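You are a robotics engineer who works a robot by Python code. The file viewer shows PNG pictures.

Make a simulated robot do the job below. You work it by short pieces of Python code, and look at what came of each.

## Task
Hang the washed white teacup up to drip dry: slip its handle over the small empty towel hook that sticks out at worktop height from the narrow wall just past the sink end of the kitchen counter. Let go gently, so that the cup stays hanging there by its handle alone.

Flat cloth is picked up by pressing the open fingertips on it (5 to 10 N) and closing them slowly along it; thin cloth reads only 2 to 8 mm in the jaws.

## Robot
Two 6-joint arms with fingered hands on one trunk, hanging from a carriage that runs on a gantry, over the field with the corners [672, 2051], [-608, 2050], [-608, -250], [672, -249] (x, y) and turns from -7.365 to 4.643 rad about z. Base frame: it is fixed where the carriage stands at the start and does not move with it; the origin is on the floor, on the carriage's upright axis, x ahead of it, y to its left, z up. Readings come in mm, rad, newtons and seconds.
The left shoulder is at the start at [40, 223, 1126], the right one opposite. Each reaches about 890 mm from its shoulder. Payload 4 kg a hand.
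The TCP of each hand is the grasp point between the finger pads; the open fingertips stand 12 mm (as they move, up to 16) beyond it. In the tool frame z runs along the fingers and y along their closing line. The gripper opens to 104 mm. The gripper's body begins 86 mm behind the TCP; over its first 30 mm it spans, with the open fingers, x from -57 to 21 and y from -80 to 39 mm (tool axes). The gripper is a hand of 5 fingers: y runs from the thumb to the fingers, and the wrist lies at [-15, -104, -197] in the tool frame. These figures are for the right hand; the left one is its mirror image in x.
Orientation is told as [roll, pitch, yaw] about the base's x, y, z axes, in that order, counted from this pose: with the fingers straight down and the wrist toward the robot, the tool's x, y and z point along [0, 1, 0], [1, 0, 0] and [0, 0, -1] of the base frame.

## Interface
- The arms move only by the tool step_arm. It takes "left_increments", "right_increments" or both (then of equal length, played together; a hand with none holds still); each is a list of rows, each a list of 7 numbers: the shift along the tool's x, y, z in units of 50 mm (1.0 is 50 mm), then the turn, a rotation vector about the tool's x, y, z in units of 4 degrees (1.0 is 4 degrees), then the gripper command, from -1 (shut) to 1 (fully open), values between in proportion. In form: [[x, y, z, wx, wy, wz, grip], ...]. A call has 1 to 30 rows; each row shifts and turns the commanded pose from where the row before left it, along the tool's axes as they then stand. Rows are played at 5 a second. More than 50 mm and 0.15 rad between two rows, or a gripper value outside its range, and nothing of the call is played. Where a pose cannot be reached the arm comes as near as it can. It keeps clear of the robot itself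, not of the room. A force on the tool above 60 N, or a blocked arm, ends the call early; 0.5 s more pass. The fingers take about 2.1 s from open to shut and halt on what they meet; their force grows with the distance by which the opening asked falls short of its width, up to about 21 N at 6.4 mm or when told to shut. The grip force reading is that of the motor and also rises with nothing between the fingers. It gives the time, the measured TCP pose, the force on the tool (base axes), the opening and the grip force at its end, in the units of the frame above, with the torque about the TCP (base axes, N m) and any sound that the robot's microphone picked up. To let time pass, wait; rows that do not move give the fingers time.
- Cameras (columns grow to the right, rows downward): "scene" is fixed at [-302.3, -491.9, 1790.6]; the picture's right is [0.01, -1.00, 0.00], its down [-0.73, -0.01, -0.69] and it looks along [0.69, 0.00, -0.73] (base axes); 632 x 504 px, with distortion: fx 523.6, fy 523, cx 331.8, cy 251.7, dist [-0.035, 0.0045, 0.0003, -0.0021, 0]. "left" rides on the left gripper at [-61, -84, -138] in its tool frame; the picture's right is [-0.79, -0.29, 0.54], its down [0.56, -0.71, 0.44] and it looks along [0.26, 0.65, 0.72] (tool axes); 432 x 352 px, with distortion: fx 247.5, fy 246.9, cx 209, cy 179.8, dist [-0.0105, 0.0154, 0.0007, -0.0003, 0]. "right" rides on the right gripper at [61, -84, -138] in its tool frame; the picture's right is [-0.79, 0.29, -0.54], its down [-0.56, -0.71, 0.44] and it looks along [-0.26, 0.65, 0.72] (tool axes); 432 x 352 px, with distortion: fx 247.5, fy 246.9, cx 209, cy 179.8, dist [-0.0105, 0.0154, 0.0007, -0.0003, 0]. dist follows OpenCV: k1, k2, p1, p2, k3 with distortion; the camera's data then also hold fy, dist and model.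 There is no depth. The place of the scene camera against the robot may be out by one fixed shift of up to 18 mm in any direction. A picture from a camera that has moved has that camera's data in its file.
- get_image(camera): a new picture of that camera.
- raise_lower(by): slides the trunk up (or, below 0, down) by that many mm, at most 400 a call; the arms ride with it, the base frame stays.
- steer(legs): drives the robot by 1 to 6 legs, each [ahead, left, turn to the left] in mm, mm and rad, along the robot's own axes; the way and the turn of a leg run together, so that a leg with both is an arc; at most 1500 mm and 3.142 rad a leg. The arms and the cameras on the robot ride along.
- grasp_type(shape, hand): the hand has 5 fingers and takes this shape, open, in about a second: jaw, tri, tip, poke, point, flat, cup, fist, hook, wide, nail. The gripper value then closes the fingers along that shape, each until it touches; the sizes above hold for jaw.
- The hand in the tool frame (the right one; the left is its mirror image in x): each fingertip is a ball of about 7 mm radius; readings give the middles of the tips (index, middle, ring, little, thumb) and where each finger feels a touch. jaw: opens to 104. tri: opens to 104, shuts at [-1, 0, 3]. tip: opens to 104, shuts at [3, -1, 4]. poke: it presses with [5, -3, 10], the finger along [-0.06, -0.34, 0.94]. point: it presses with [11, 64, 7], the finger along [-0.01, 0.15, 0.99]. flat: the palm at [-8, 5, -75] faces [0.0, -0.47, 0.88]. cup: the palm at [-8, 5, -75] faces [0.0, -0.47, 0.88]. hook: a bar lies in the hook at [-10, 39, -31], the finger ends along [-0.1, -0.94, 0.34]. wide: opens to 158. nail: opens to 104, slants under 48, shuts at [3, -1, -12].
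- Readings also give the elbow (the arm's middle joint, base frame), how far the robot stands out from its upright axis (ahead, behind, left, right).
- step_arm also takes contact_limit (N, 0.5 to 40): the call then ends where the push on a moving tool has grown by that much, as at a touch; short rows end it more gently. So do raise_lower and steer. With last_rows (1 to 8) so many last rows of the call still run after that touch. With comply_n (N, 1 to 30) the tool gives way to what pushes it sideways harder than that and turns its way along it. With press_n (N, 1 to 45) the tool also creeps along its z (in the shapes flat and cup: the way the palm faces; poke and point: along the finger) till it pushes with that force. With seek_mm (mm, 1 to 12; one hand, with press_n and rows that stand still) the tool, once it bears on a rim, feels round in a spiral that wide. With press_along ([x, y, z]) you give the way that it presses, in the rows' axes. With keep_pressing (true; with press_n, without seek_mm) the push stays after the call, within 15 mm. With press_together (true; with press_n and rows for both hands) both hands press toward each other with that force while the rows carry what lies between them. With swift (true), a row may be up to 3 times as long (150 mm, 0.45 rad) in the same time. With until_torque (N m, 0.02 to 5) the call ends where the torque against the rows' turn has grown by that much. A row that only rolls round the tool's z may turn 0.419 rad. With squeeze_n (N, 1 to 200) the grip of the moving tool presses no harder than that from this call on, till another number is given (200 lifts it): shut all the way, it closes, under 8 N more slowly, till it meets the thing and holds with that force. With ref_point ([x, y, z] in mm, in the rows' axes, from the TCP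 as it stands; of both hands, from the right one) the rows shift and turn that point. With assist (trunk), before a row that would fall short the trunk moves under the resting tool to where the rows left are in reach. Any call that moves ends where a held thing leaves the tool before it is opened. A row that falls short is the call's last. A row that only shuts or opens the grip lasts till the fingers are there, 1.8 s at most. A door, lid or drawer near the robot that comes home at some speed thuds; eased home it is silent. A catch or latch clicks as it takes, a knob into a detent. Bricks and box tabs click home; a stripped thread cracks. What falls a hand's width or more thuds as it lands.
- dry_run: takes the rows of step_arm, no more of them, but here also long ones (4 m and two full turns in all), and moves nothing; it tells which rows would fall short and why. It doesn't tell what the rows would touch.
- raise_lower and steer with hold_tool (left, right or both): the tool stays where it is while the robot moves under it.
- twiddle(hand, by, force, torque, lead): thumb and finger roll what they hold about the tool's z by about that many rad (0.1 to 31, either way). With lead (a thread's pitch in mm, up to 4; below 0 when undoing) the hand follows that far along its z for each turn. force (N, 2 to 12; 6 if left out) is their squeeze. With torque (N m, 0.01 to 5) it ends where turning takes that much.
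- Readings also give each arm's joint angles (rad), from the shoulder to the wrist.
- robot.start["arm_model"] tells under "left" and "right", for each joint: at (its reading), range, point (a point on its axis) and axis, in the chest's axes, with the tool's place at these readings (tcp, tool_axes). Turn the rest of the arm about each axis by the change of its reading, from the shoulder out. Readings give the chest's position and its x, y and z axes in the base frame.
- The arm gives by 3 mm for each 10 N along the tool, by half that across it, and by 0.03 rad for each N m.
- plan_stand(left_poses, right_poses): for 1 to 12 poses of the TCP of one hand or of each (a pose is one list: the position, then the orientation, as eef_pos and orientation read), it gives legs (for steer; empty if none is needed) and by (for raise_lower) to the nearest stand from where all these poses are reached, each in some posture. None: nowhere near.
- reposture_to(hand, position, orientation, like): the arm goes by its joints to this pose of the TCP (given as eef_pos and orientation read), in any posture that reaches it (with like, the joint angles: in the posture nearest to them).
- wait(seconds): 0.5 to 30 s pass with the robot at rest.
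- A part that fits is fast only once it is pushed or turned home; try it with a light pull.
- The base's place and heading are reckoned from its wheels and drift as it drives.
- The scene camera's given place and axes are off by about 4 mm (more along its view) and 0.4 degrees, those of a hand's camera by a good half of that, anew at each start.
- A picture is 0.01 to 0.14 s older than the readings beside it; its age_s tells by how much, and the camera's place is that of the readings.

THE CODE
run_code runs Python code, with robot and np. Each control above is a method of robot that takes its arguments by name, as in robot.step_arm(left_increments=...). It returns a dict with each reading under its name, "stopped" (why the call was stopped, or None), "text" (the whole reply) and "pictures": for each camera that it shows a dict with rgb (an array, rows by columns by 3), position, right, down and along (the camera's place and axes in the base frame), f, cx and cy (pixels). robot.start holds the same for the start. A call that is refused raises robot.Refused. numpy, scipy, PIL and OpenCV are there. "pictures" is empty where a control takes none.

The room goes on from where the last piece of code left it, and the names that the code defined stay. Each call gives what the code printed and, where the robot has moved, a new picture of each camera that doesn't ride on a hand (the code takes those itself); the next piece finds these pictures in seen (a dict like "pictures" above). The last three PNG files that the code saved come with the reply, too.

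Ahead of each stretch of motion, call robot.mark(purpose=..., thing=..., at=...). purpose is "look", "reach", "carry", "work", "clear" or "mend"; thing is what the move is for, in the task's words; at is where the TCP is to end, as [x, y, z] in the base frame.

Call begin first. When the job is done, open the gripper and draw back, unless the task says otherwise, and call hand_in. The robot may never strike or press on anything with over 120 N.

Request:
begin()

```text
The code runs in /workdir/runs/start0.
time: 0.0
left_eef_pos: [645.4, -20.6, 1135.9]
left_orientation: [0.003, 0.0, 0.004]
left_ft_force: [-0.3, -0.2, -0.1]
left_ft_torque: [0.03, -0.01, -0.01]
left_finger_gap: 103.7
left_gripper_force: 0.2
left_shape: jaw
left_fingertips: [[-10.7, 57.8, 3.7], [9.9, 60.1, 4.3], [30.8, 59.3, -0.1], [54.9, 54.6, -17.9], [0.0, -59.3, 2.3]]
left_joint angles: [1.381, -0.351, 0.0, 1.189, 2.861, 1.939, -3.005]
left_elbow: [362.9, 104.7, 1095.6]
right_eef_pos: [320.5, -429.9, 1210.0]
right_orientation: [-0.001, 0.0, -0.002]
right_ft_force: [-0.6, 0.1, -0.1]
right_ft_torque: [-0.02, 0.0, -0.02]
right_finger_gap: 103.7
right_gripper_force: 0.2
right_shape: jaw
right_fingertips: [[11.0, 57.5, 2.5], [-9.4, 59.0, 2.9], [-31.7, 59.4, -0.6], [-55.2, 54.7, -17.8], [0.3, -59.3, 2.1]]
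right_joint angles: [0.89, 1.847, 0.0, 2.232, 1.937, -1.599, 0.632]
right_elbow: [-12.2, -554.4, 1208.7]
trunk travel left (down, up): [-539.0, 261.0]
robot x, y, heading: [-2.1, 0.3, -0.001]
stands out: [722.0, 94.0, 294.0, 632.0]
chest position: [-0.1, -0.6, 1126.5]
chest axes: [[1.0, 0.0, 0.0], [0.0, 1.0, 0.0], [0.0, 0.0, 1.0]]
at 0 s; pictures: scene
```

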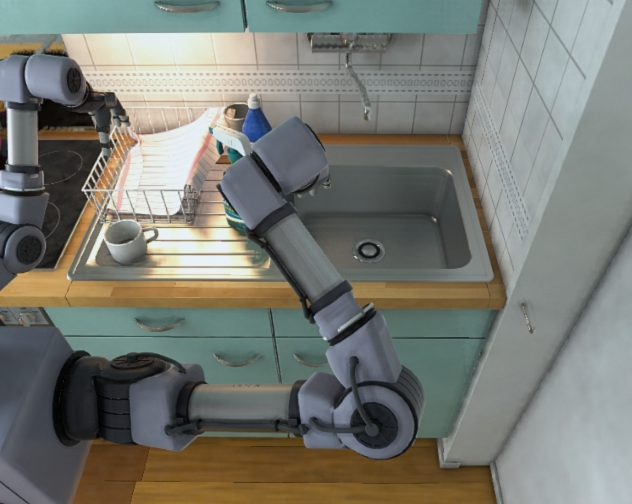

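```python
import numpy as np, cv2
from PIL import Image
print(robot.start.keys())
print(robot.start['arm_model'])
pics={}
for c in ['scene','left','right']:
    r=robot.get_image(camera=c)
    p=r['pictures'][c]; pics[c]=p
    print(c,{k:v for k,v in p.items() if k!='rgb'})
    Image.fromarray(p['rgb']).resize((p['rgb'].shape[1]*2,p['rgb'].shape[0]*2),Image.LANCZOS).save(c+'0.png')
```

```text
dict_keys(['stopped', 'text', 'time', 'left_eef_pos', 'left_orientation', 'left_ft_force', 'left_ft_torque', 'left_finger_gap', 'left_gripper_force', 'left_shape', 'left_fingertips', 'left_joint angles', 'left_elbow', 'right_eef_pos', 'right_orientation', 'right_ft_force', 'right_ft_torque', 'right_finger_gap', 'right_gripper_force', 'right_shape', 'right_fingertips', 'right_joint angles', 'right_elbow', 'trunk travel left (down, up)', 'robot x, y, heading', 'stands out', 'chest position', 'chest axes', 'pictures', 'arm_model'])
{'left': {'at': [1.37986, -0.35046, 0.0, 1.18787, 2.8599, 1.93854, -3.00528], 'range': [[-1.15192, 2.96706], [-0.40143, 2.56563], [0.0, 0.0], [0.03491, 2.51327], [-2.86234, 2.86234], [-2.00713, 2.00713], [-3.00197, 3.00197]], 'point': [[40.0, 152.4, 0.0], [40.0, 223.0, 0.0], [135.2, 187.5, -18.4], [363.1, 104.8, -31.6], [438.3, 82.5, 35.7], [541.0, -6.4, 207.7], [574.2, -6.2, 163.8]], 'axis': [[0.0, -1.0, 0.0], [0.1897, 0.0, 0.9818], [0.0, 0.0, 0.0], [-0.3371, -0.9392, 0.0651], [-0.5205, 0.1283, -0.8441], [0.1058, 0.9907, 0.0853], [-0.6034, -0.0042, 0.7974]], 'slides': [False, False, False, False, False, False, False], 'tcp': [645.9, -20.5, 10.6], 'tool_axes': [[-0.0026, 1.0, 0.0033], [1.0, 0.0026, 0.002], [0.002, 0.0033, -1.0]]}, 'right': {'at': [0.89064, 1.84743, 0.0, 2.23193, 1.93697, -1.59942, 0.63216], 'range': [[-1.15192, 2.96706], [-0.40143, 2.56563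], [0.0, 0.0], [0.03491, 2.51327], [-2.86234, 2.86234], [-2.00713, 2.00713], [-3.00197, 3.00197]], 'point': [[40.0, -152.3, 0.0], [40.0, -223.0, 0.0], [18.1, -322.3, 17.7], [-14.0, -554.0, 82.6], [54.6, -518.6, 151.4], [215.7, -445.1, 280.4], [248.8, -445.1, 236.5]], 'axis': [[0.0, -1.0, 0.0], [-0.629, 0.0, -0.7774], [0.0, 0.0, 0.0], [-0.7479, 0.273, 0.6051], [0.6268, 0.5907, 0.5082], [0.472, -0.8067, 0.3556], [0.6018, 0.0001, -0.7986]], 'slides': [False, False, False, False, False, False, False], 'tcp': [320.2, -430.0, 83.2], 'tool_axes': [[-0.0001, 1.0, 0.0], [1.0, 0.0001, 0.0], [0.0, 0.0, -1.0]]}}
scene {'position': array([-302.3, -491.9, 1790.6]), 'right': array([ 0.0069, -1.    ,  0.    ]), 'down': array([-0.7264, -0.005 , -0.6872]), 'along': array([ 0.6872,  0.0047, -0.7265]), 'f': 523.6, 'cx': 331.8, 'cy': 251.7, 'fy': 523.0, 'dist': array([-0.035 ,  0.0045,  0.0003, -0.0021,  0.    ]), 'model': 'radial', 'age_s': 0.111}
left {'position': array([ 561.9,  -82.1, 1274. ]), 'right': array([-0.2859, -0.7877, -0.5456]), 'down': array([-0.7068,  0.5578, -0.435 ]), 'along': array([ 0.6471,  0.2613, -0.7163]), 'f': 247.5, 'cx': 209.0, 'cy': 179.8, 'fy': 246.9, 'dist': array([-0.0105,  0.0154,  0.0007, -0.0003,  0.    ]), 'model': 'radial', 'age_s': 0.033}
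right {'position': array([ 238.4, -367.6, 1347.3]), 'right': array([ 0.2875, -0.7885,  0.5437]), 'down': array([-0.7064, -0.5579, -0.4356]), 'along': array([ 0.6468, -0.2588, -0.7173]), 'f': 247.5, 'cx': 209.0, 'cy': 179.8, 'fy': 246.9, 'dist': array([-0.0105,  0.0154,  0.0007, -0.0003,  0.    ]), 'model': 'radial', 'age_s': 0.044}
at 0 s; pictures: scene0.png, left0.png, right0.png
```

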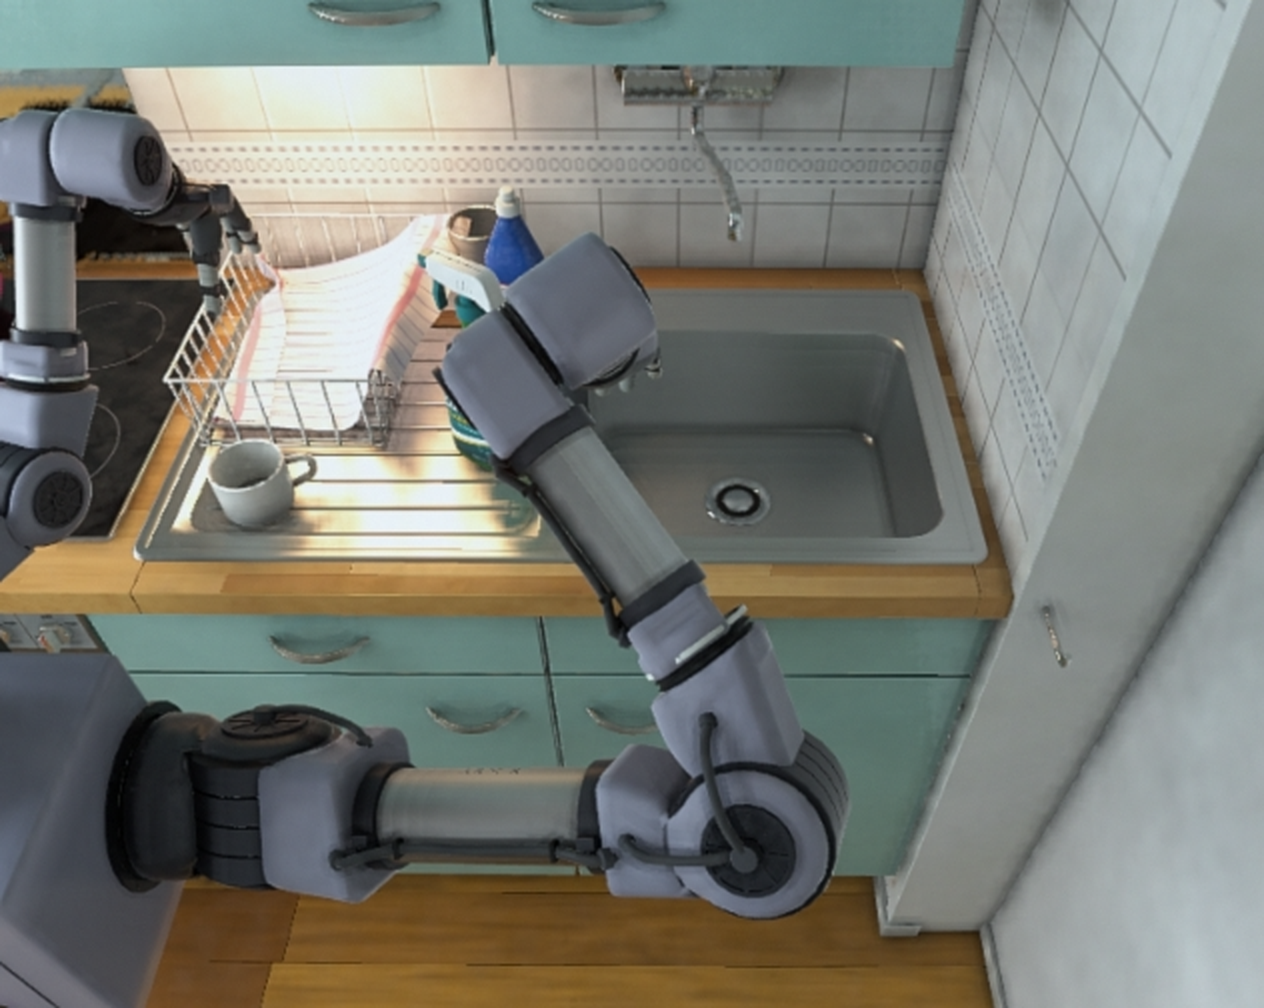

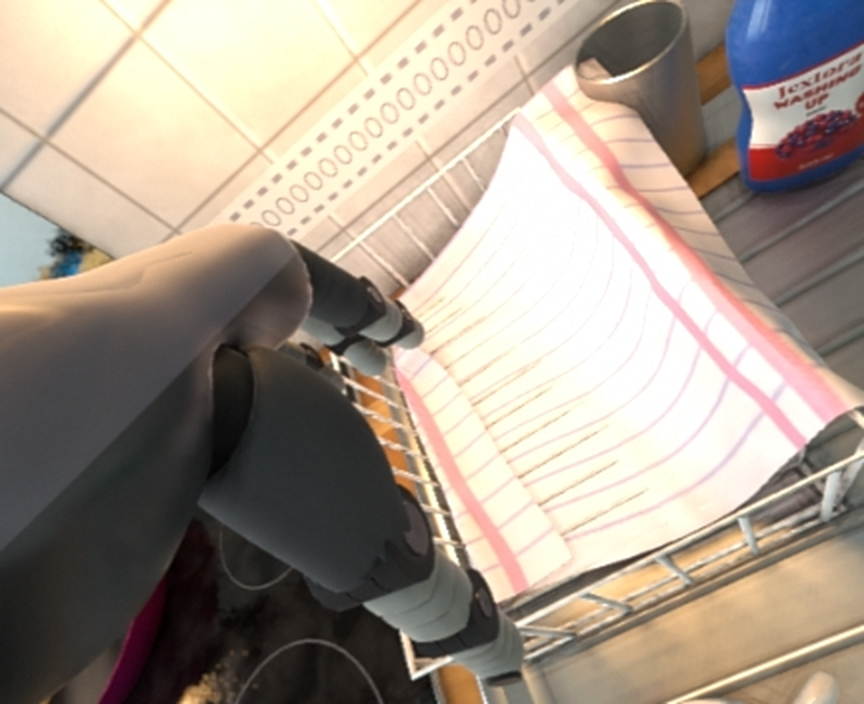

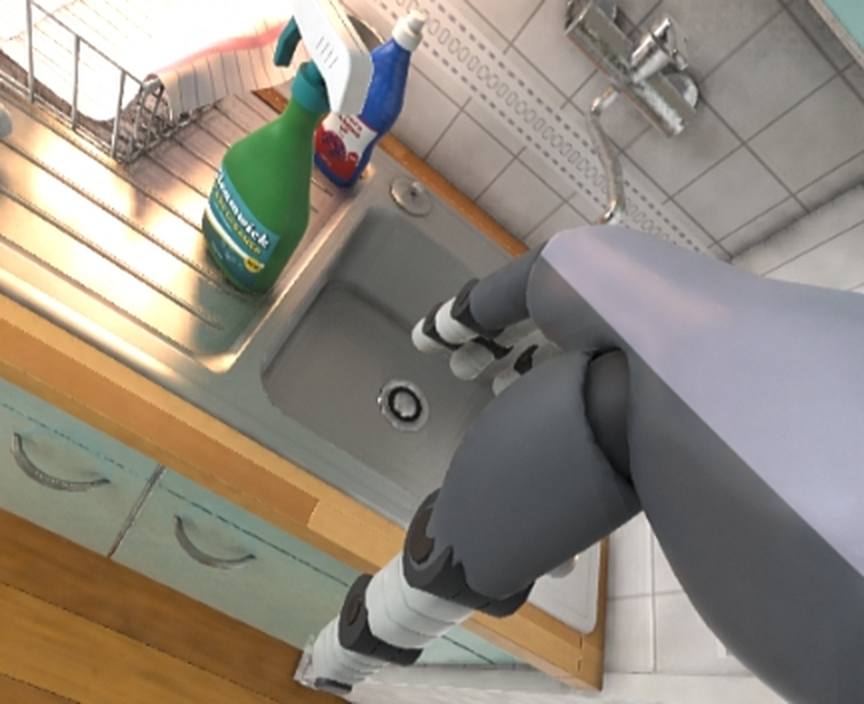

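```python
from scipy.spatial.transform import Rotation as Rot
np.set_printoptions(precision=3,suppress=True)
def K(p): return np.array([[p['f'],0,p['cx']],[0,p['fy'],p['cy']],[0,0,1.]])
def Rc(p): return np.array([p['right'],p['down'],p['along']])
def ray(p,uv):
    n=cv2.undistortPoints(np.array([[uv]],float),K(p),np.array(p['dist'],float))[0,0]
    d=Rc(p).T@np.array([n[0],n[1],1]); return np.array(p['position'],float),d/np.linalg.norm(d)
def proj(p,X):
    X=np.atleast_2d(np.array(X,float)); c=(X-p['position'])@Rc(p).T
    return cv2.projectPoints(c,np.zeros(3),np.zeros(3),K(p),np.array(p['dist'],float))[0][:,0]
def hit(p,uv,ax,v):
    o,d=ray(p,uv); return o+d*(v-o[ax])/d[ax]
def tri(*obs):
    A=np.zeros((3,3));b=np.zeros(3);rs=[]
    for p,uv in obs:
        o,d=ray(p,uv);M=np.eye(3)-np.outer(d,d);A+=M;b+=M@o;rs.append((o,M))
    X=np.linalg.solve(A,b); return X,[round(float(np.linalg.norm(M@(X-o))),1) for o,M in rs]
def crop(p,x0,y0,x1,y1,s,name,pts=None,grid=10):
    im=cv2.resize(p['rgb'][y0:y1,x0:x1],None,fx=s,fy=s,interpolation=cv2.INTER_CUBIC).copy()
    if grid:
      for x in range((x0+grid-1)//grid*grid,x1,grid):
        X=int((x-x0+.5)*s); cv2.line(im,(X,0),(X,8),(255,0,0),1); cv2.putText(im,str(x),(X-12,20),0,0.35,(255,0,0),1)
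      for y in range((y0+grid-1)//grid*grid,y1,grid):
        Y=int((y-y0+.5)*s); cv2.line(im,(0,Y),(8,Y),(255,0,0),1); cv2.putText(im,str(y),(10,Y+4),0,0.35,(255,0,0),1)
    if pts is not None:
        for u,v in pts: cv2.circle(im,(int((u-x0+.5)*s),int((v-y0+.5)*s)),1,(255,0,255),-1)
    Image.fromarray(im).save(name)
# averaged picture for lower grain
def avg(c,n=6):
    ps=[robot.get_image(camera=c)['pictures'][c] for _ in range(n)]
    p=dict(ps[-1]); p['rgb']=np.mean([q['rgb'] for q in ps],0).round().astype(np.uint8); return p
S0=avg('scene'); L0=avg('left'); R0=avg('right')
crop(S0,90,200,180,280,11,'a.png')
crop(S0,490,280,560,350,14,'b.png')
print('drain',tri((S0,(368.5,250)),(R0,(201.5,202))))
print('counter corner',tri((S0,(506,298)),(R0,(300,343))))
print('blue top',tri((S0,(253.5,95)),(R0,(208,8))))
print('tap',tri((S0,(367,118)),(R0,(308,110))))
```

```text
drain (array([ 673.573, -583.758,  764.265]), [1.6, 1.6])
counter corner (array([ 391.4  , -858.838,  916.251]), [0.0, 0.0])
blue top (array([ 865.793, -292.202, 1118.85 ]), [1.8, 1.8])
tap (array([ 681.037, -560.392, 1173.018]), [1.6, 1.6])
at 0 s; pictures: a.png, b.png
```

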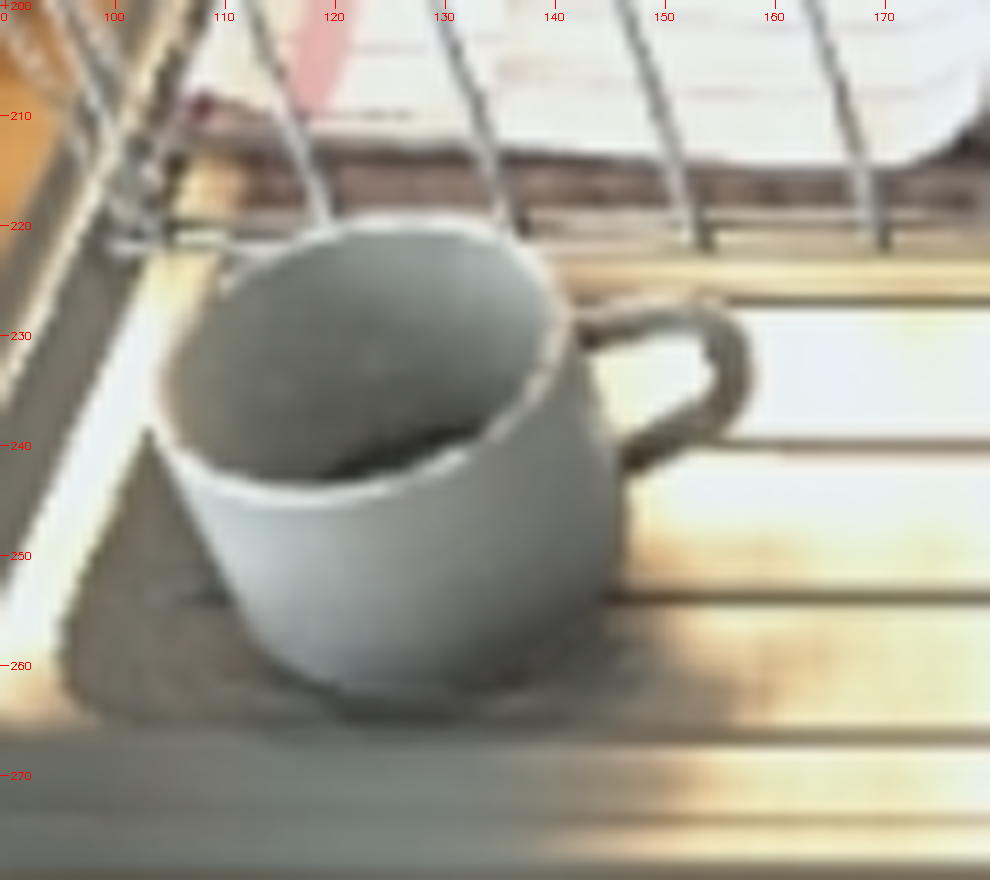

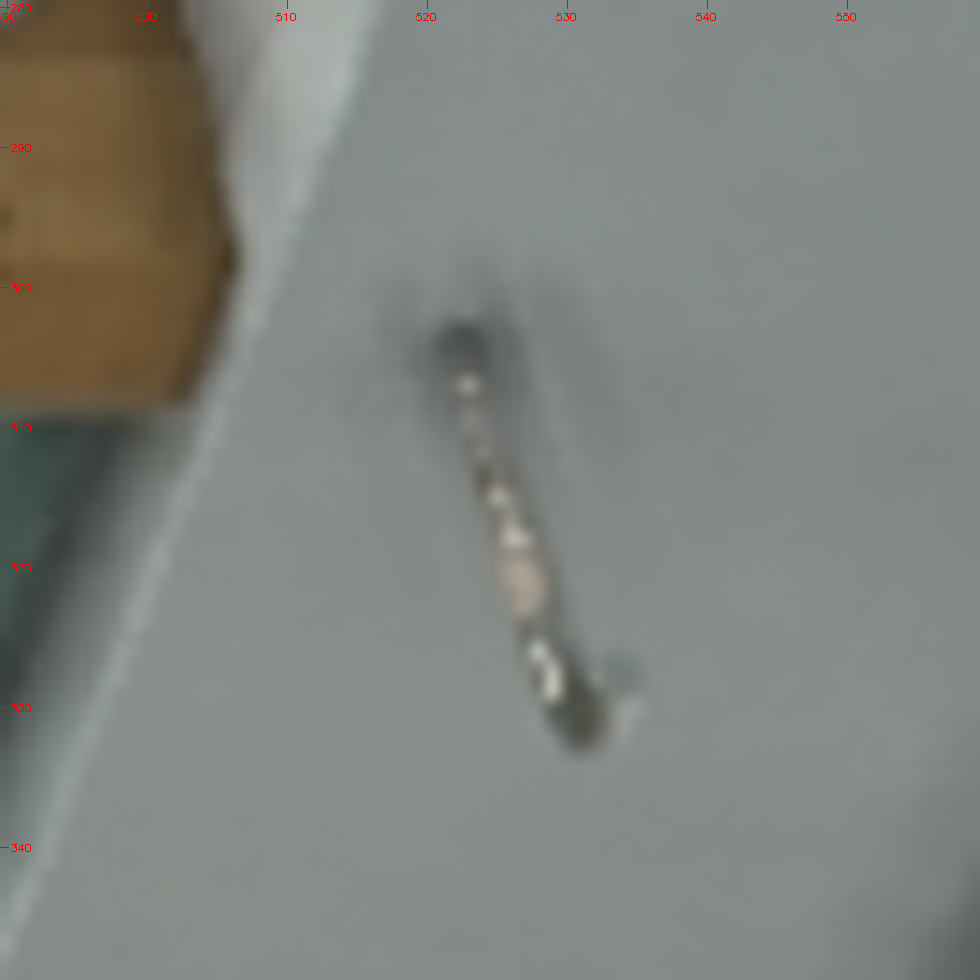

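```python
crop(S0,400,400,540,504,7,'a.png')
crop(R0,130,260,432,352,4,'b.png',grid=20)
crop(L0,300,280,432,352,8,'c.png')
for uv in [(441,467),(459,467),(490,466),(497,504)]: print(uv,hit(S0,uv,2,0))
for z in (900,910,916): 
    print(z,[hit(S0,uv,2,z).round() for uv in [(506,298),(66,297),(461,134),(68,279),(493,280)]])
for x in (360,375,390):
    print(x,[hit(S0,uv,0,x).round() for uv in [(522.5,304),(508,303),(445,455),(632,12)]])
```

```text
(441, 467) [ 383.147 -860.189    0.   ]
(459, 467) [ 383.084 -921.807    0.   ]
(490, 466) [  386.264 -1028.827     0.   ]
(497, 504) [  261.857 -1027.934     0.   ]
900 [array([ 404., -866.,  900.]), array([400.,  91., 900.]), array([1028., -870.,  900.]), array([452., 105., 900.]), array([ 455., -848.,  900.])]
910 [array([ 396., -861.,  910.]), array([392.,  85., 910.]), array([1013., -866.,  910.]), array([443.,  98., 910.]), array([ 447., -844.,  910.])]
916 [array([ 392., -859.,  916.]), array([388.,  81., 916.]), array([1005., -863.,  916.]), array([438.,  94., 916.]), array([ 442., -841.,  916.])]
360 [array([ 360., -881.,  936.]), array([ 360., -850.,  939.]), array([ 360., -845.,  159.]), array([ 360., -864., 1531.])]
375 [array([ 375., -890.,  917.]), array([ 375., -859.,  920.]), array([ 375., -853.,  122.]), array([ 375., -873., 1525.])]
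390 [array([ 390., -899.,  897.]), array([ 390., -867.,  901.]), array([ 390., -861.,   86.]), array([ 390., -881., 1519.])]
at 0 s; pictures: a.png, b.png, c.png
```

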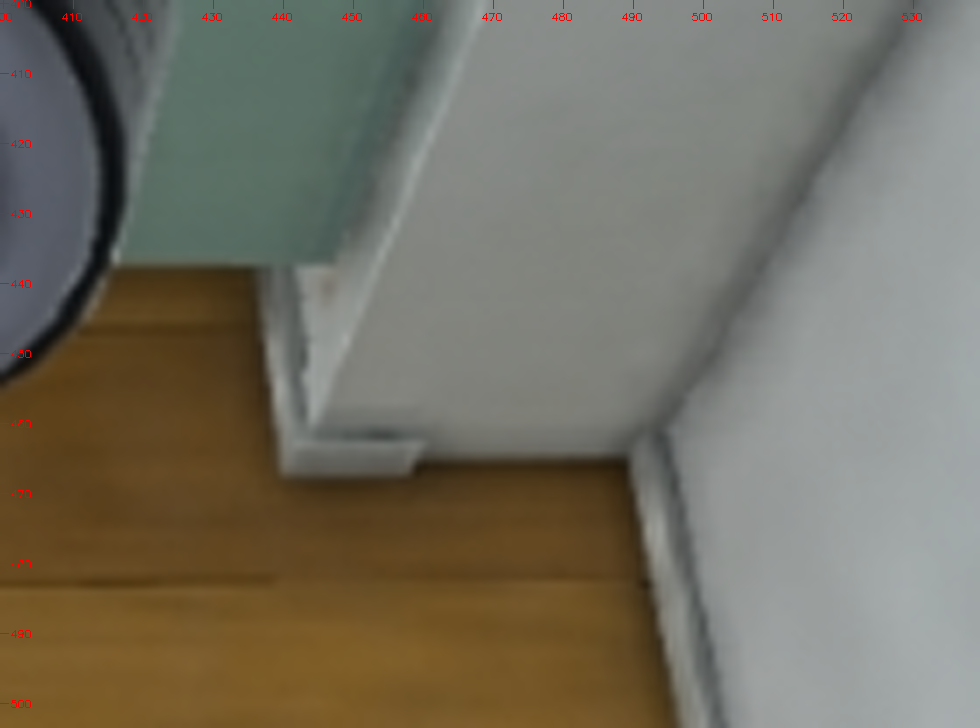

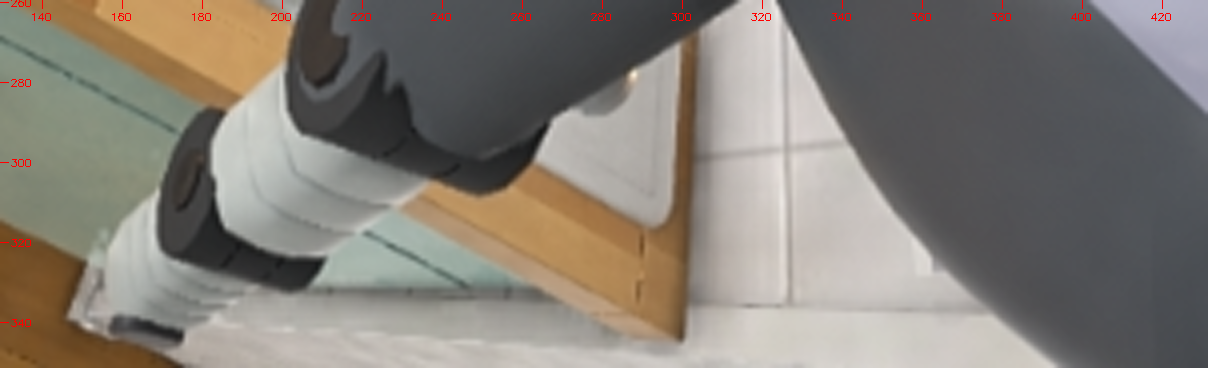

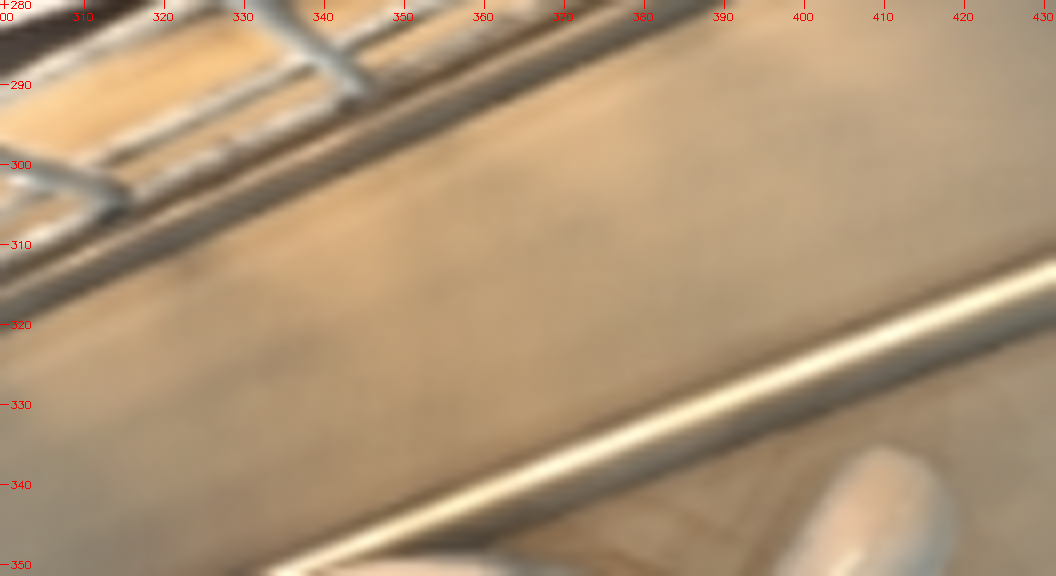

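```python
from scipy.optimize import least_squares
rim=[(104,235),(106,229.5),(111,224.5),(118,220.5),(126,219),(133,219.6),(138,222.5),(141,227.5),(140,233),(135,239),(127,243.7),(118,245.4),(110,244),(105.5,240)]
for z in (965,975,985,995):
    P=np.array([hit(S0,uv,2,z) for uv in rim])
    r=least_squares(lambda q:np.hypot(P[:,0]-q[0],P[:,1]-q[1])-q[2],[*P[:,:2].mean(0),40])
    print(z,r.x,np.std(r.fun), 'left rim',np.hypot(*(hit(L0,(352,348.5),2,z)[:2]-r.x[:2])), 'handle',hit(S0,(157,233),2,z-15),hit(L0,(410,336),2,z-15))
print(tri((S0,(157.5,232)),(L0,(411,336))))
for uv in [(531,331),(529,329),(526,318),(522.5,304)]:
    print(uv,hit(S0,uv,1,-896))
for uv in [(113,258),(122,264),(130,265.5),(140,261),(146,252)]: print(hit(S0,uv,2,912))
crop(R0,0,20,120,140,8,'a.png')
```

```text
965 [537.431 -13.647  41.617] 0.8886049403364139 left rim 35.032024595769514 handle [549.213 -85.487 950.   ] [555.65  -87.625 950.   ]
975 [527.26  -19.439  41.113] 0.8778417991017446 left rim 40.39335423849082 handle [539.083 -90.322 960.   ] [555.843 -87.454 960.   ]
985 [517.089 -25.232  40.609] 0.8670786578670497 left rim 47.76155589538396 handle [528.953 -95.157 970.   ] [556.036 -87.284 970.   ]
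995 [506.918 -31.025  40.105] 0.8563155166323251 left rim 56.35487744315891 handle [518.824 -99.992 980.   ] [556.229 -87.113 980.   ]
(array([554.633, -86.779, 948.658]), [1.7, 1.7])
(531, 331) [ 313.852 -896.     905.706]
(529, 329) [ 323.302 -896.     899.302]
(526, 318) [ 350.322 -896.     900.7  ]
(522.5, 304) [ 384.77  -896.     904.106]
[505.49   15.007 912.   ]
[487.128 -11.039 912.   ]
[482.697 -30.554 912.   ]
[496.625 -49.735 912.   ]
[524.913 -56.389 912.   ]
at 0 s; pictures: a.png
```

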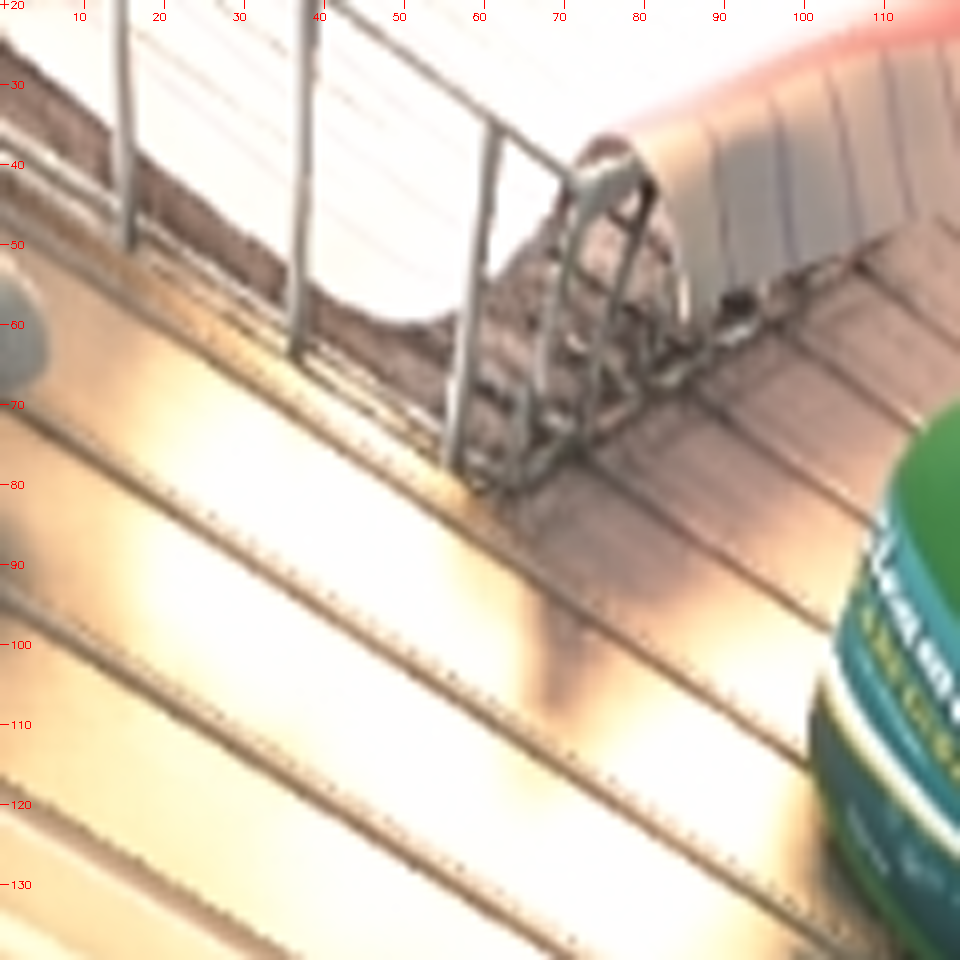

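```python
AM=robot.start['arm_model']
J=[0,1,3,4,5,6]
def fk(side,q):
    m=AM[side]; R=np.eye(3); t=np.zeros(3); pts=[]
    for k,j in enumerate(J):
        p=np.array(m['point'][j]); a=np.array(m['axis'][j]); a=a/np.linalg.norm(a)
        pts.append(R@p+t)
        Rj=Rot.from_rotvec(a*(q[k]-m['at'][j])).as_matrix()
        t=R@(p-Rj@p)+t; R=R@Rj
    return R@np.array(m['tcp'])+t, R@np.array(m['tool_axes']).T, np.array(pts)
def lim(side): 
    r=np.array(AM[side]['range'])[J]; return r[:,0],r[:,1]
def Rz(a): return Rot.from_euler('z',a).as_matrix()
def ik(side,P,R,base,q0):
    B=Rz(base[2]); Pc=B.T@(P-np.array([base[0],base[1],base[3]])); Rc_=B.T@R
    lo,hi=lim(side)
    def f(q):
        p,r,_=fk(side,q); return np.r_[(p-Pc)/200,Rot.from_matrix(r@Rc_.T).as_rotvec()]
    s=least_squares(f,np.clip(q0,lo+1e-3,hi-1e-3),bounds=(lo,hi),max_nfev=60)
    return s.x,np.linalg.norm(s.fun)
def allik(side,P,R,base,n=14):
    lo,hi=lim(side); rng=np.random.default_rng(0); out=[]
    for i in range(n):
        q,e=ik(side,P,R,base,rng.uniform(lo,hi))
        if e<2e-3 and not any(np.abs(q-o).max()<.05 for o in out): out.append(q)
    return out
R00=np.array([[0,1,0],[1,0,0],[0,0,-1.]]).T
def ori2R(o): return Rot.from_euler('xyz',o).as_matrix()@R00
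def R2ori(R): return Rot.from_matrix(R@R00.T).as_euler('xyz')
C0=np.array([527,-19,975.]); az=np.radians(-67.6)
h0=np.array([np.cos(az),np.sin(az),0]); a0=np.array([0,0,1.]); n0=np.cross(a0,h0)
def onplane(p,uv,C,n):
    o,d=ray(p,uv); return o+d*((C-o)@n)/(d@n)
for uv in [(142,229.5),(147,228.5),(152,227.8),(155.5,230),(156.3,234),(153.5,238),(147,241.5),(153,231),(153.5,234),(147,238.5)]:
    X=onplane(S0,uv,C0,n0)-C0; print(uv,round(X@h0,1),round(X[2],1))
def toolincup(phi,tau): # columns x,y,z in (h,n,a)
    phi,tau=np.radians([phi,tau])
    y=np.array([-np.cos(phi),np.sin(phi),0]); x0=np.cross([0,0,1.],y); z0=np.array([0,0,-1.])
    return np.array([np.cos(tau)*x0+np.sin(tau)*z0,y,np.cos(tau)*z0-np.sin(tau)*x0]).T
Rcup0=np.array([h0,n0,a0]).T
def Rhang(el,yaw=0):
    e=np.radians(el); return Rz(np.radians(yaw))@np.array([[0,-np.sin(e),np.cos(e)],[1,0,0],[0,np.cos(e),np.sin(e)]]).T
for phi,tau in [(40,15),(40,30)]:
    T=toolincup(phi,tau); Pg=C0+[0,0,-24]; Rg=Rcup0@T
    Rf=Rhang(18)@T; Pf=np.array([332,-896,904])-Rhang(18)@np.array([60,0,0])
    print('phi,tau',phi,tau,R2ori(Rg),Pf,R2ori(Rf))
    for base in [(0,0,0,1126),(0,-245,0,1126),(-100,-245,0,1200),(0,-100,-.6,1200),(0,-245,-.6,1200)]:
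        print(' grasp',base,allik('left',Pg,Rg,base))
    for base in [(0,-245,-.6,1126),(0,-245,-1.0,1126),(0,-245,-1.4,1126),(-100,-245,-1.2,1200)]:
        print(' hang',base,allik('left',Pf,Rf,base))
```

```text
(142, 229.5) 41.2 -7.6
(147, 228.5) 52.2 -8.5
(152, 227.8) 63.0 -10.2
(155.5, 230) 68.7 -19.3
(156.3, 234) 67.5 -31.7
(153.5, 238) 58.7 -41.5
(147, 241.5) 42.5 -46.9
(153, 231) 62.7 -20.3
(153.5, 234) 61.6 -29.5
(147, 238.5) 44.8 -37.9
phi,tau 40 15 [-0.262  0.     1.264] [ 332.    -877.459  846.937] [-1.365  0.816  0.353]
 grasp (0, 0, 0, 1126) []
 grasp (0, -245, 0, 1126) []
 grasp (-100, -245, 0, 1200) [array([ 0.674, -0.075,  1.733,  2.495,  1.889, -2.13 ]), array([ 0.695, -0.319,  1.435, -0.852, -1.687,  1.205])]
 grasp (0, -100, -0.6, 1200) []
 grasp (0, -245, -0.6, 1200) []
 hang (0, -245, -0.6, 1126) []
 hang (0, -245, -1.0, 1126) []
 hang (0, -245, -1.4, 1126) [array([ 0.426, -0.354,  1.437, -0.902, -1.047,  2.869]), array([ 0.408, -0.107,  1.728,  2.572,  1.248, -0.473])]
 hang (-100, -245, -1.2, 1200) [array([ 0.544, -0.283,  1.011, -0.86 , -0.745,  2.976]), array([ 0.524, -0.089,  1.29 ,  2.67 ,  0.898, -0.472])]
phi,tau 40 30 [-0.524  0.     1.264] [ 332.    -877.459  846.937] [-1.626  0.816  0.353]
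 grasp (0, 0, 0, 1126) []
 grasp (0, -245, 0, 1126) []
 grasp (-100, -245, 0, 1200) [array([ 0.535, -0.026,  1.891,  2.639,  1.72 , -1.955]), array([ 0.551, -0.339,  1.629, -0.809, -1.493,  1.291])]
 grasp (0, -100, -0.6, 1200) [array([ 0.178, -0.181,  2.265, -1.018, -1.885,  1.426])]
 grasp (0, -245, -0.6, 1200) []
 hang (0, -245, -0.6, 1126) []
 hang (0, -245, -1.0, 1126) []
 hang (0, -245, -1.4, 1126) [array([ 0.39 , -0.231,  1.652,  2.212,  1.099, -0.176]), array([ 0.418, -0.363,  1.263, -1.265, -0.953, -2.929])]
 hang (-100, -245, -1.2, 1200) [array([ 0.525, -0.187,  1.213,  2.244,  0.805, -0.04 ]), array([ 0.562, -0.279,  0.797, -1.376, -0.693, -2.637])]
at 0 s; pictures: none, as the robot has not moved
```

```python
import itertools,time
lo,hi=lim('left')
def margin(q): return np.minimum(q-lo,hi-q).min()
t0=time.time()
for phi,tau in [(40,30),(40,40)]:
    T=toolincup(phi,tau); Pg=C0+[0,0,-24]; Rg=Rcup0@T
    Rf=Rhang(18)@T; Pf=np.array([332,-896,904])-Rhang(18)@np.array([60,0,0])
    res=[]
    for base in itertools.product([-100,0,60],[-245,-120],[-.4,-.2,0,.2],[1126,1230,1330]):
        q,e=ik('left',Pg,Rg,base,np.array([.5,0,1.9,2.6,1.7,-2]))
        if e<2e-3: res.append((margin(q),base,q))
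    res.sort(key=lambda r:-r[0]); print('grasp',phi,tau)
    for r in res[:14]: print('  ',round(r[0],2),r[1],r[2])
    res=[]
    for base in itertools.product([-200,-100,0,60],[-245],[-1.0,-1.2,-1.4,-1.6],[1126,1230,1330]):
        q,e=ik('left',Pf,Rf,base,np.array([.5,-.1,1.4,2.3,1.0,-.2]))
        if e<2e-3: res.append((margin(q),base,q))
    res.sort(key=lambda r:-r[0]); print('hang')
    for r in res[:14]: print('  ',round(r[0],2),r[1],r[2])
print(time.time()-t0)
print('spray top',tri((S0,(211,129)),(R0,(150,0))), 'spray base',hit(R0,(122,135),2,912),hit(S0,(240,228),2,912))
print('rack front top',[hit(S0,uv,2,1010).round() for uv in [(83,189),(190,189)]], tri((S0,(83.5,189)),(L0,(207,337))))
```

```text
grasp 40 30
   0.27 (-100, -120, -0.2, 1330) [ 0.306 -0.129  1.795  2.427  1.505 -1.673]
   0.26 (0, -120, -0.4, 1330) [-0.038  0.052  2.256  2.487  1.736 -1.561]
   0.24 (-100, -120, -0.2, 1230) [ 0.432 -0.157  1.953  2.387  1.721 -1.856]
   0.24 (0, -245, 0, 1230) [ 0.247 -0.043  2.243  2.622  1.768 -2.001]
   0.24 (-100, -120, -0.4, 1330) [ 0.218  0.184  1.934  2.627  1.703 -1.491]
   0.22 (60, -245, 0, 1330) [-0.085 -0.041  2.265  2.64   1.493 -1.859]
   0.22 (0, -245, 0, 1330) [ 0.085 -0.032  2.079  2.643  1.484 -1.842]
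   0.22 (-100, -245, 0, 1330) [ 0.359 -0.022  1.709  2.643  1.405 -1.787]
   0.22 (-100, -245, 0, 1230) [ 0.485 -0.025  1.862  2.645  1.65  -1.917]
   0.13 (-100, -245, 0.2, 1330) [ 0.435 -0.274  1.532  2.505  1.245 -1.902]
   0.12 (-100, -245, 0, 1126) [ 0.682 -0.03   1.929  2.614  1.882 -2.046]
   0.1 (0, -120, -0.2, 1330) [ 0.011 -0.297  2.139  2.309  1.459 -1.799]
   0.1 (60, -120, -0.4, 1330) [-0.22  -0.112  2.417  2.364  1.643 -1.636]
   0.09 (-100, -245, 0.2, 1230) [ 0.539 -0.314  1.691  2.493  1.469 -2.037]
hang
   0.61 (-100, -245, -1.6, 1330) [0.306 0.204 1.167 2.252 0.846 0.456]
   0.56 (-200, -245, -1.4, 1330) [0.617 0.157 0.685 2.083 0.554 0.538]
   0.48 (-200, -245, -1.6, 1330) [0.361 0.38  1.    2.382 0.698 0.482]
   0.44 (0, -245, -1.6, 1126) [ 0.305  0.042  1.824  2.351  1.304 -0.084]
   0.43 (-100, -245, -1.4, 1230) [0.402 0.029 1.349 2.339 0.898 0.072]
   0.42 (0, -245, -1.6, 1230) [0.252 0.022 1.575 2.243 1.102 0.156]
   0.4 (-200, -245, -1.2, 1230) [0.659 0.001 0.924 2.343 0.643 0.056]
   0.4 (0, -245, -1.6, 1330) [ 0.303 -0.002  1.204  2.05   0.929  0.474]
   0.4 (-100, -245, -1.4, 1330) [ 0.494 -0.003  0.912  2.026  0.707  0.476]
   0.38 (-100, -245, -1.4, 1126) [ 0.438  0.051  1.607  2.487  1.116 -0.162]
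   0.37 (-100, -245, -1.6, 1230) [0.254 0.281 1.528 2.488 1.066 0.187]
   0.33 (-200, -245, -1.4, 1230) [0.474 0.232 1.198 2.532 0.795 0.07 ]
   0.29 (-200, -245, -1.2, 1126) [ 0.644  0.019  1.249  2.573  0.88  -0.237]
   0.28 (60, -245, -1.6, 1330) [ 0.322 -0.126  1.166  1.909  0.966  0.519]
grasp 40 40
   0.27 (-100, -120, -0.2, 1330) [ 0.212 -0.127  1.853  2.436  1.332 -1.554]
   0.26 (-100, -120, -0.4, 1330) [ 0.124  0.182  1.988  2.599  1.538 -1.353]
   0.25 (-100, -120, -0.2, 1230) [ 0.331 -0.154  2.026  2.428  1.557 -1.74 ]
   0.23 (0, -120, -0.4, 1330) [-0.142  0.037  2.286  2.464  1.535 -1.416]
   0.22 (-100, -120, -0.2, 1126) [ 0.532 -0.181  2.117  2.37   1.782 -1.924]
   0.2 (-100, -120, -0.4, 1230) [ 0.266  0.229  2.157  2.639  1.805 -1.511]
   0.18 (-100, -245, 0, 1330) [ 0.271  0.004  1.762  2.687  1.237 -1.667]
   0.16 (0, -245, 0, 1330) [-0.006  0.007  2.108  2.698  1.3   -1.696]
   0.16 (60, -245, 0, 1330) [-0.179  0.009  2.281  2.698  1.301 -1.694]
   0.15 (-100, -245, 0, 1126) [ 0.589  0.008  2.013  2.71   1.754 -1.91 ]
   0.15 (-100, -245, 0.2, 1330) [ 0.346 -0.25   1.593  2.576  1.079 -1.82 ]
   0.15 (-100, -245, 0, 1230) [ 0.391  0.008  1.93   2.716  1.498 -1.792]
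   0.14 (0, -245, 0, 1230) [ 0.148  0.013  2.288  2.719  1.605 -1.835]
   0.12 (0, -245, 0.2, 1330) [ 0.046 -0.284  1.973  2.621  1.112 -1.953]
hang
   0.69 (-200, -245, -1.6, 1330) [0.46  0.292 0.829 2.037 0.759 0.831]
   0.59 (-100, -245, -1.6, 1230) [0.298 0.19  1.436 2.225 1.07  0.404]
   0.55 (-200, -245, -1.4, 1230) [0.518 0.151 1.104 2.213 0.807 0.382]
   0.53 (-100, -245, -1.6, 1330) [0.396 0.125 0.991 1.954 0.903 0.772]
   0.47 (-100, -245, -1.6, 1126) [0.325 0.255 1.708 2.388 1.267 0.16 ]
   0.45 (-200, -245, -1.6, 1230) [0.324 0.403 1.314 2.41  0.969 0.448]
   0.42 (-200, -245, -1.4, 1126) [0.512 0.204 1.415 2.447 1.007 0.089]
   0.37 (-100, -245, -1.4, 1126) [ 0.453 -0.032  1.533  2.226  1.067  0.063]
   0.36 (-100, -245, -1.4, 1230) [ 0.448 -0.045  1.231  2.038  0.905  0.376]
   0.35 (0, -245, -1.6, 1126) [ 0.326 -0.047  1.734  2.105  1.249  0.109]
   0.35 (-200, -245, -1.2, 1126) [ 0.66  -0.051  1.181  2.279  0.844  0.058]
   0.35 (0, -245, -1.6, 1230) [ 0.302 -0.052  1.451  1.986  1.106  0.403]
   0.34 (0, -245, -1.6, 1330) [ 0.405 -0.062  0.986  1.779  1.002  0.803]
   0.33 (-200, -245, -1.2, 1230) [ 0.738 -0.073  0.744  1.923  0.673  0.522]
7.462832689285278
spray top (array([ 751.765, -204.897, 1097.424]), [4.6, 4.6]) spray base [ 592.14 -304.56  912.  ] [ 606.107 -264.133  912.   ]
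rack front top [array([ 634.,   94., 1010.]), array([ 634., -157., 1010.])] (array([ 611.613,   76.523, 1027.19 ]), [2.7, 2.7])
at 0 s; pictures: none, as the robot has not moved
```

```python
from scipy.spatial.transform import Slerp
st=robot.start
qL=np.array(st['left_joint angles'])[J]
P0=np.array(st['left_eef_pos']); R0_=ori2R(st['left_orientation'])
def world(base,pts): return pts@Rz(base[2]).T+[base[0],base[1],base[3]]
T=toolincup(40,35); Rg=Rcup0@T; Pg=C0+[0,0,-24]
Ppre=Pg-95*Rg[:,2]
for tb in [(-100,-130,-.2),(-100,-150,-.2),(-100,-200,-.1),(-80,-130,-.3)]:
    print('base',tb); q=qL.copy()
    for s in (0.25,.5,.75,1):
        base=(tb[0]*s,tb[1]*s,tb[2]*s,1126); q,e=ik('left',P0,R0_,base,q); print('  hold',s,q,round(e,3))
    sl=Slerp([0,1],Rot.from_matrix([R0_,Rg]))
    for s in (.2,.4,.6,.8,1):
        q,e=ik('left',P0+(Ppre-P0)*s,sl(s).as_matrix(),base,q); print('  go',s,q,round(e,3))
    q,e=ik('left',Pg,Rg,base,q); print('  grasp',q,round(e,3),world(base,fk('left',q)[2])[[2,4]].round())
crop(S0,190,85,290,240,6,'a.png'); crop(R0,90,0,230,160,6,'b.png')
```

```text
base (-100, -130, -0.2)
  hold 0.25 [ 1.386 -0.246  1.183  2.862  1.934 -3.002] 0.057
  hold 0.5 [ 1.399 -0.142  1.159  2.862  1.918 -3.002] 0.115
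  hold 0.75 [ 1.422 -0.038  1.109  2.862  1.892 -3.002] 0.171
  hold 1 [ 1.46   0.065  1.02   2.862  1.85  -3.002] 0.224
  go 0.2 [ 1.252  0.086  1.431  2.862  1.978 -2.892] 0.129
  go 0.4 [ 1.077  0.107  1.717  2.862  2.007 -2.652] 0.078
  go 0.6 [ 0.903  0.083  1.971  2.765  2.007 -2.44 ] 0.116
  go 0.8 [ 0.766 -0.122  2.175  2.367  2.007 -2.39 ] 0.103
  go 1 [ 0.667 -0.251  2.304  2.151  2.007 -2.266] 0.035
  grasp [ 0.584 -0.138  2.084  2.378  1.879 -1.975] 0.0 [[ 183.   -8.  858.]
 [ 376.  -81. 1104.]]
base (-100, -150, -0.2)
  hold 0.25 [ 1.384 -0.239  1.191  2.862  1.939 -3.002] 0.065
  hold 0.5 [ 1.395 -0.128  1.171  2.862  1.927 -3.002] 0.13
  hold 0.75 [ 1.417 -0.017  1.122  2.862  1.901 -3.002] 0.193
  hold 1 [ 1.458  0.093  1.026  2.862  1.857 -3.002] 0.253
  go 0.2 [ 1.25   0.117  1.439  2.862  1.987 -2.911] 0.155
  go 0.4 [ 1.072  0.14   1.727  2.862  2.007 -2.664] 0.108
  go 0.6 [ 0.898  0.168  1.972  2.862  2.007 -2.402] 0.127
  go 0.8 [ 0.751 -0.053  2.191  2.424  2.007 -2.366] 0.137
  go 1 [ 0.651 -0.198  2.327  2.178  2.007 -2.259] 0.075
  grasp [ 0.584 -0.047  2.099  2.465  1.921 -1.95 ] 0.0 [[ 191.    2.  856.]
 [ 376.  -81. 1104.]]
base (-100, -200, -0.1)
  hold 0.25 [ 1.388 -0.247  1.177  2.862  1.93  -3.002] 0.081
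  hold 0.5 [ 1.409 -0.145  1.132  2.862  1.901 -3.002] 0.16
  hold 0.75 [ 1.45  -0.045  1.036  2.862  1.848 -3.002] 0.234
  hold 1 [ 1.545  0.052  0.819  2.862  1.748 -3.002] 0.298
  go 0.2 [ 1.281  0.075  1.35   2.862  1.92  -2.952] 0.191
  go 0.4 [ 1.12   0.102  1.642  2.862  2.003 -2.716] 0.124
  go 0.6 [ 0.95   0.13   1.889  2.862  2.007 -2.463] 0.082
  go 0.8 [ 0.786  0.088  2.108  2.725  2.007 -2.264] 0.114
  go 1 [ 0.664 -0.113  2.277  2.353  2.007 -2.212] 0.093
  grasp [ 0.606 -0.015  2.047  2.58   1.882 -1.958] 0.0 [[ 181.   -9.  860.]
 [ 376.  -81. 1104.]]
base (-80, -130, -0.3)
  hold 0.25 [ 1.367 -0.223  1.24   2.862  1.973 -3.002] 0.06
  hold 0.5 [ 1.358 -0.092  1.278  2.862  1.998 -3.002] 0.123
  hold 0.75 [ 1.355  0.042  1.293  2.862  2.007 -3.002] 0.189
  hold 1 [ 1.359  0.177  1.282  2.862  2.007 -3.002] 0.257
  go 0.2 [ 1.158  0.2    1.622  2.862  2.007 -2.894] 0.207
  go 0.4 [ 0.964  0.23   1.914  2.862  2.007 -2.623] 0.22
  go 0.6 [ 0.789  0.266  2.141  2.862  2.007 -2.336] 0.245
  go 0.8 [ 0.69  -0.134  2.341  2.176  2.007 -2.483] 0.186
  go 1 [ 0.605 -0.243  2.455  2.011  2.007 -2.341] 0.093
  grasp [ 0.52   0.012  2.234  2.42   2.007 -1.94 ] 0.017 [[ 214.   17.  842.]
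 [ 374.  -84. 1101.]]
at 0 s; pictures: a.png, b.png
```

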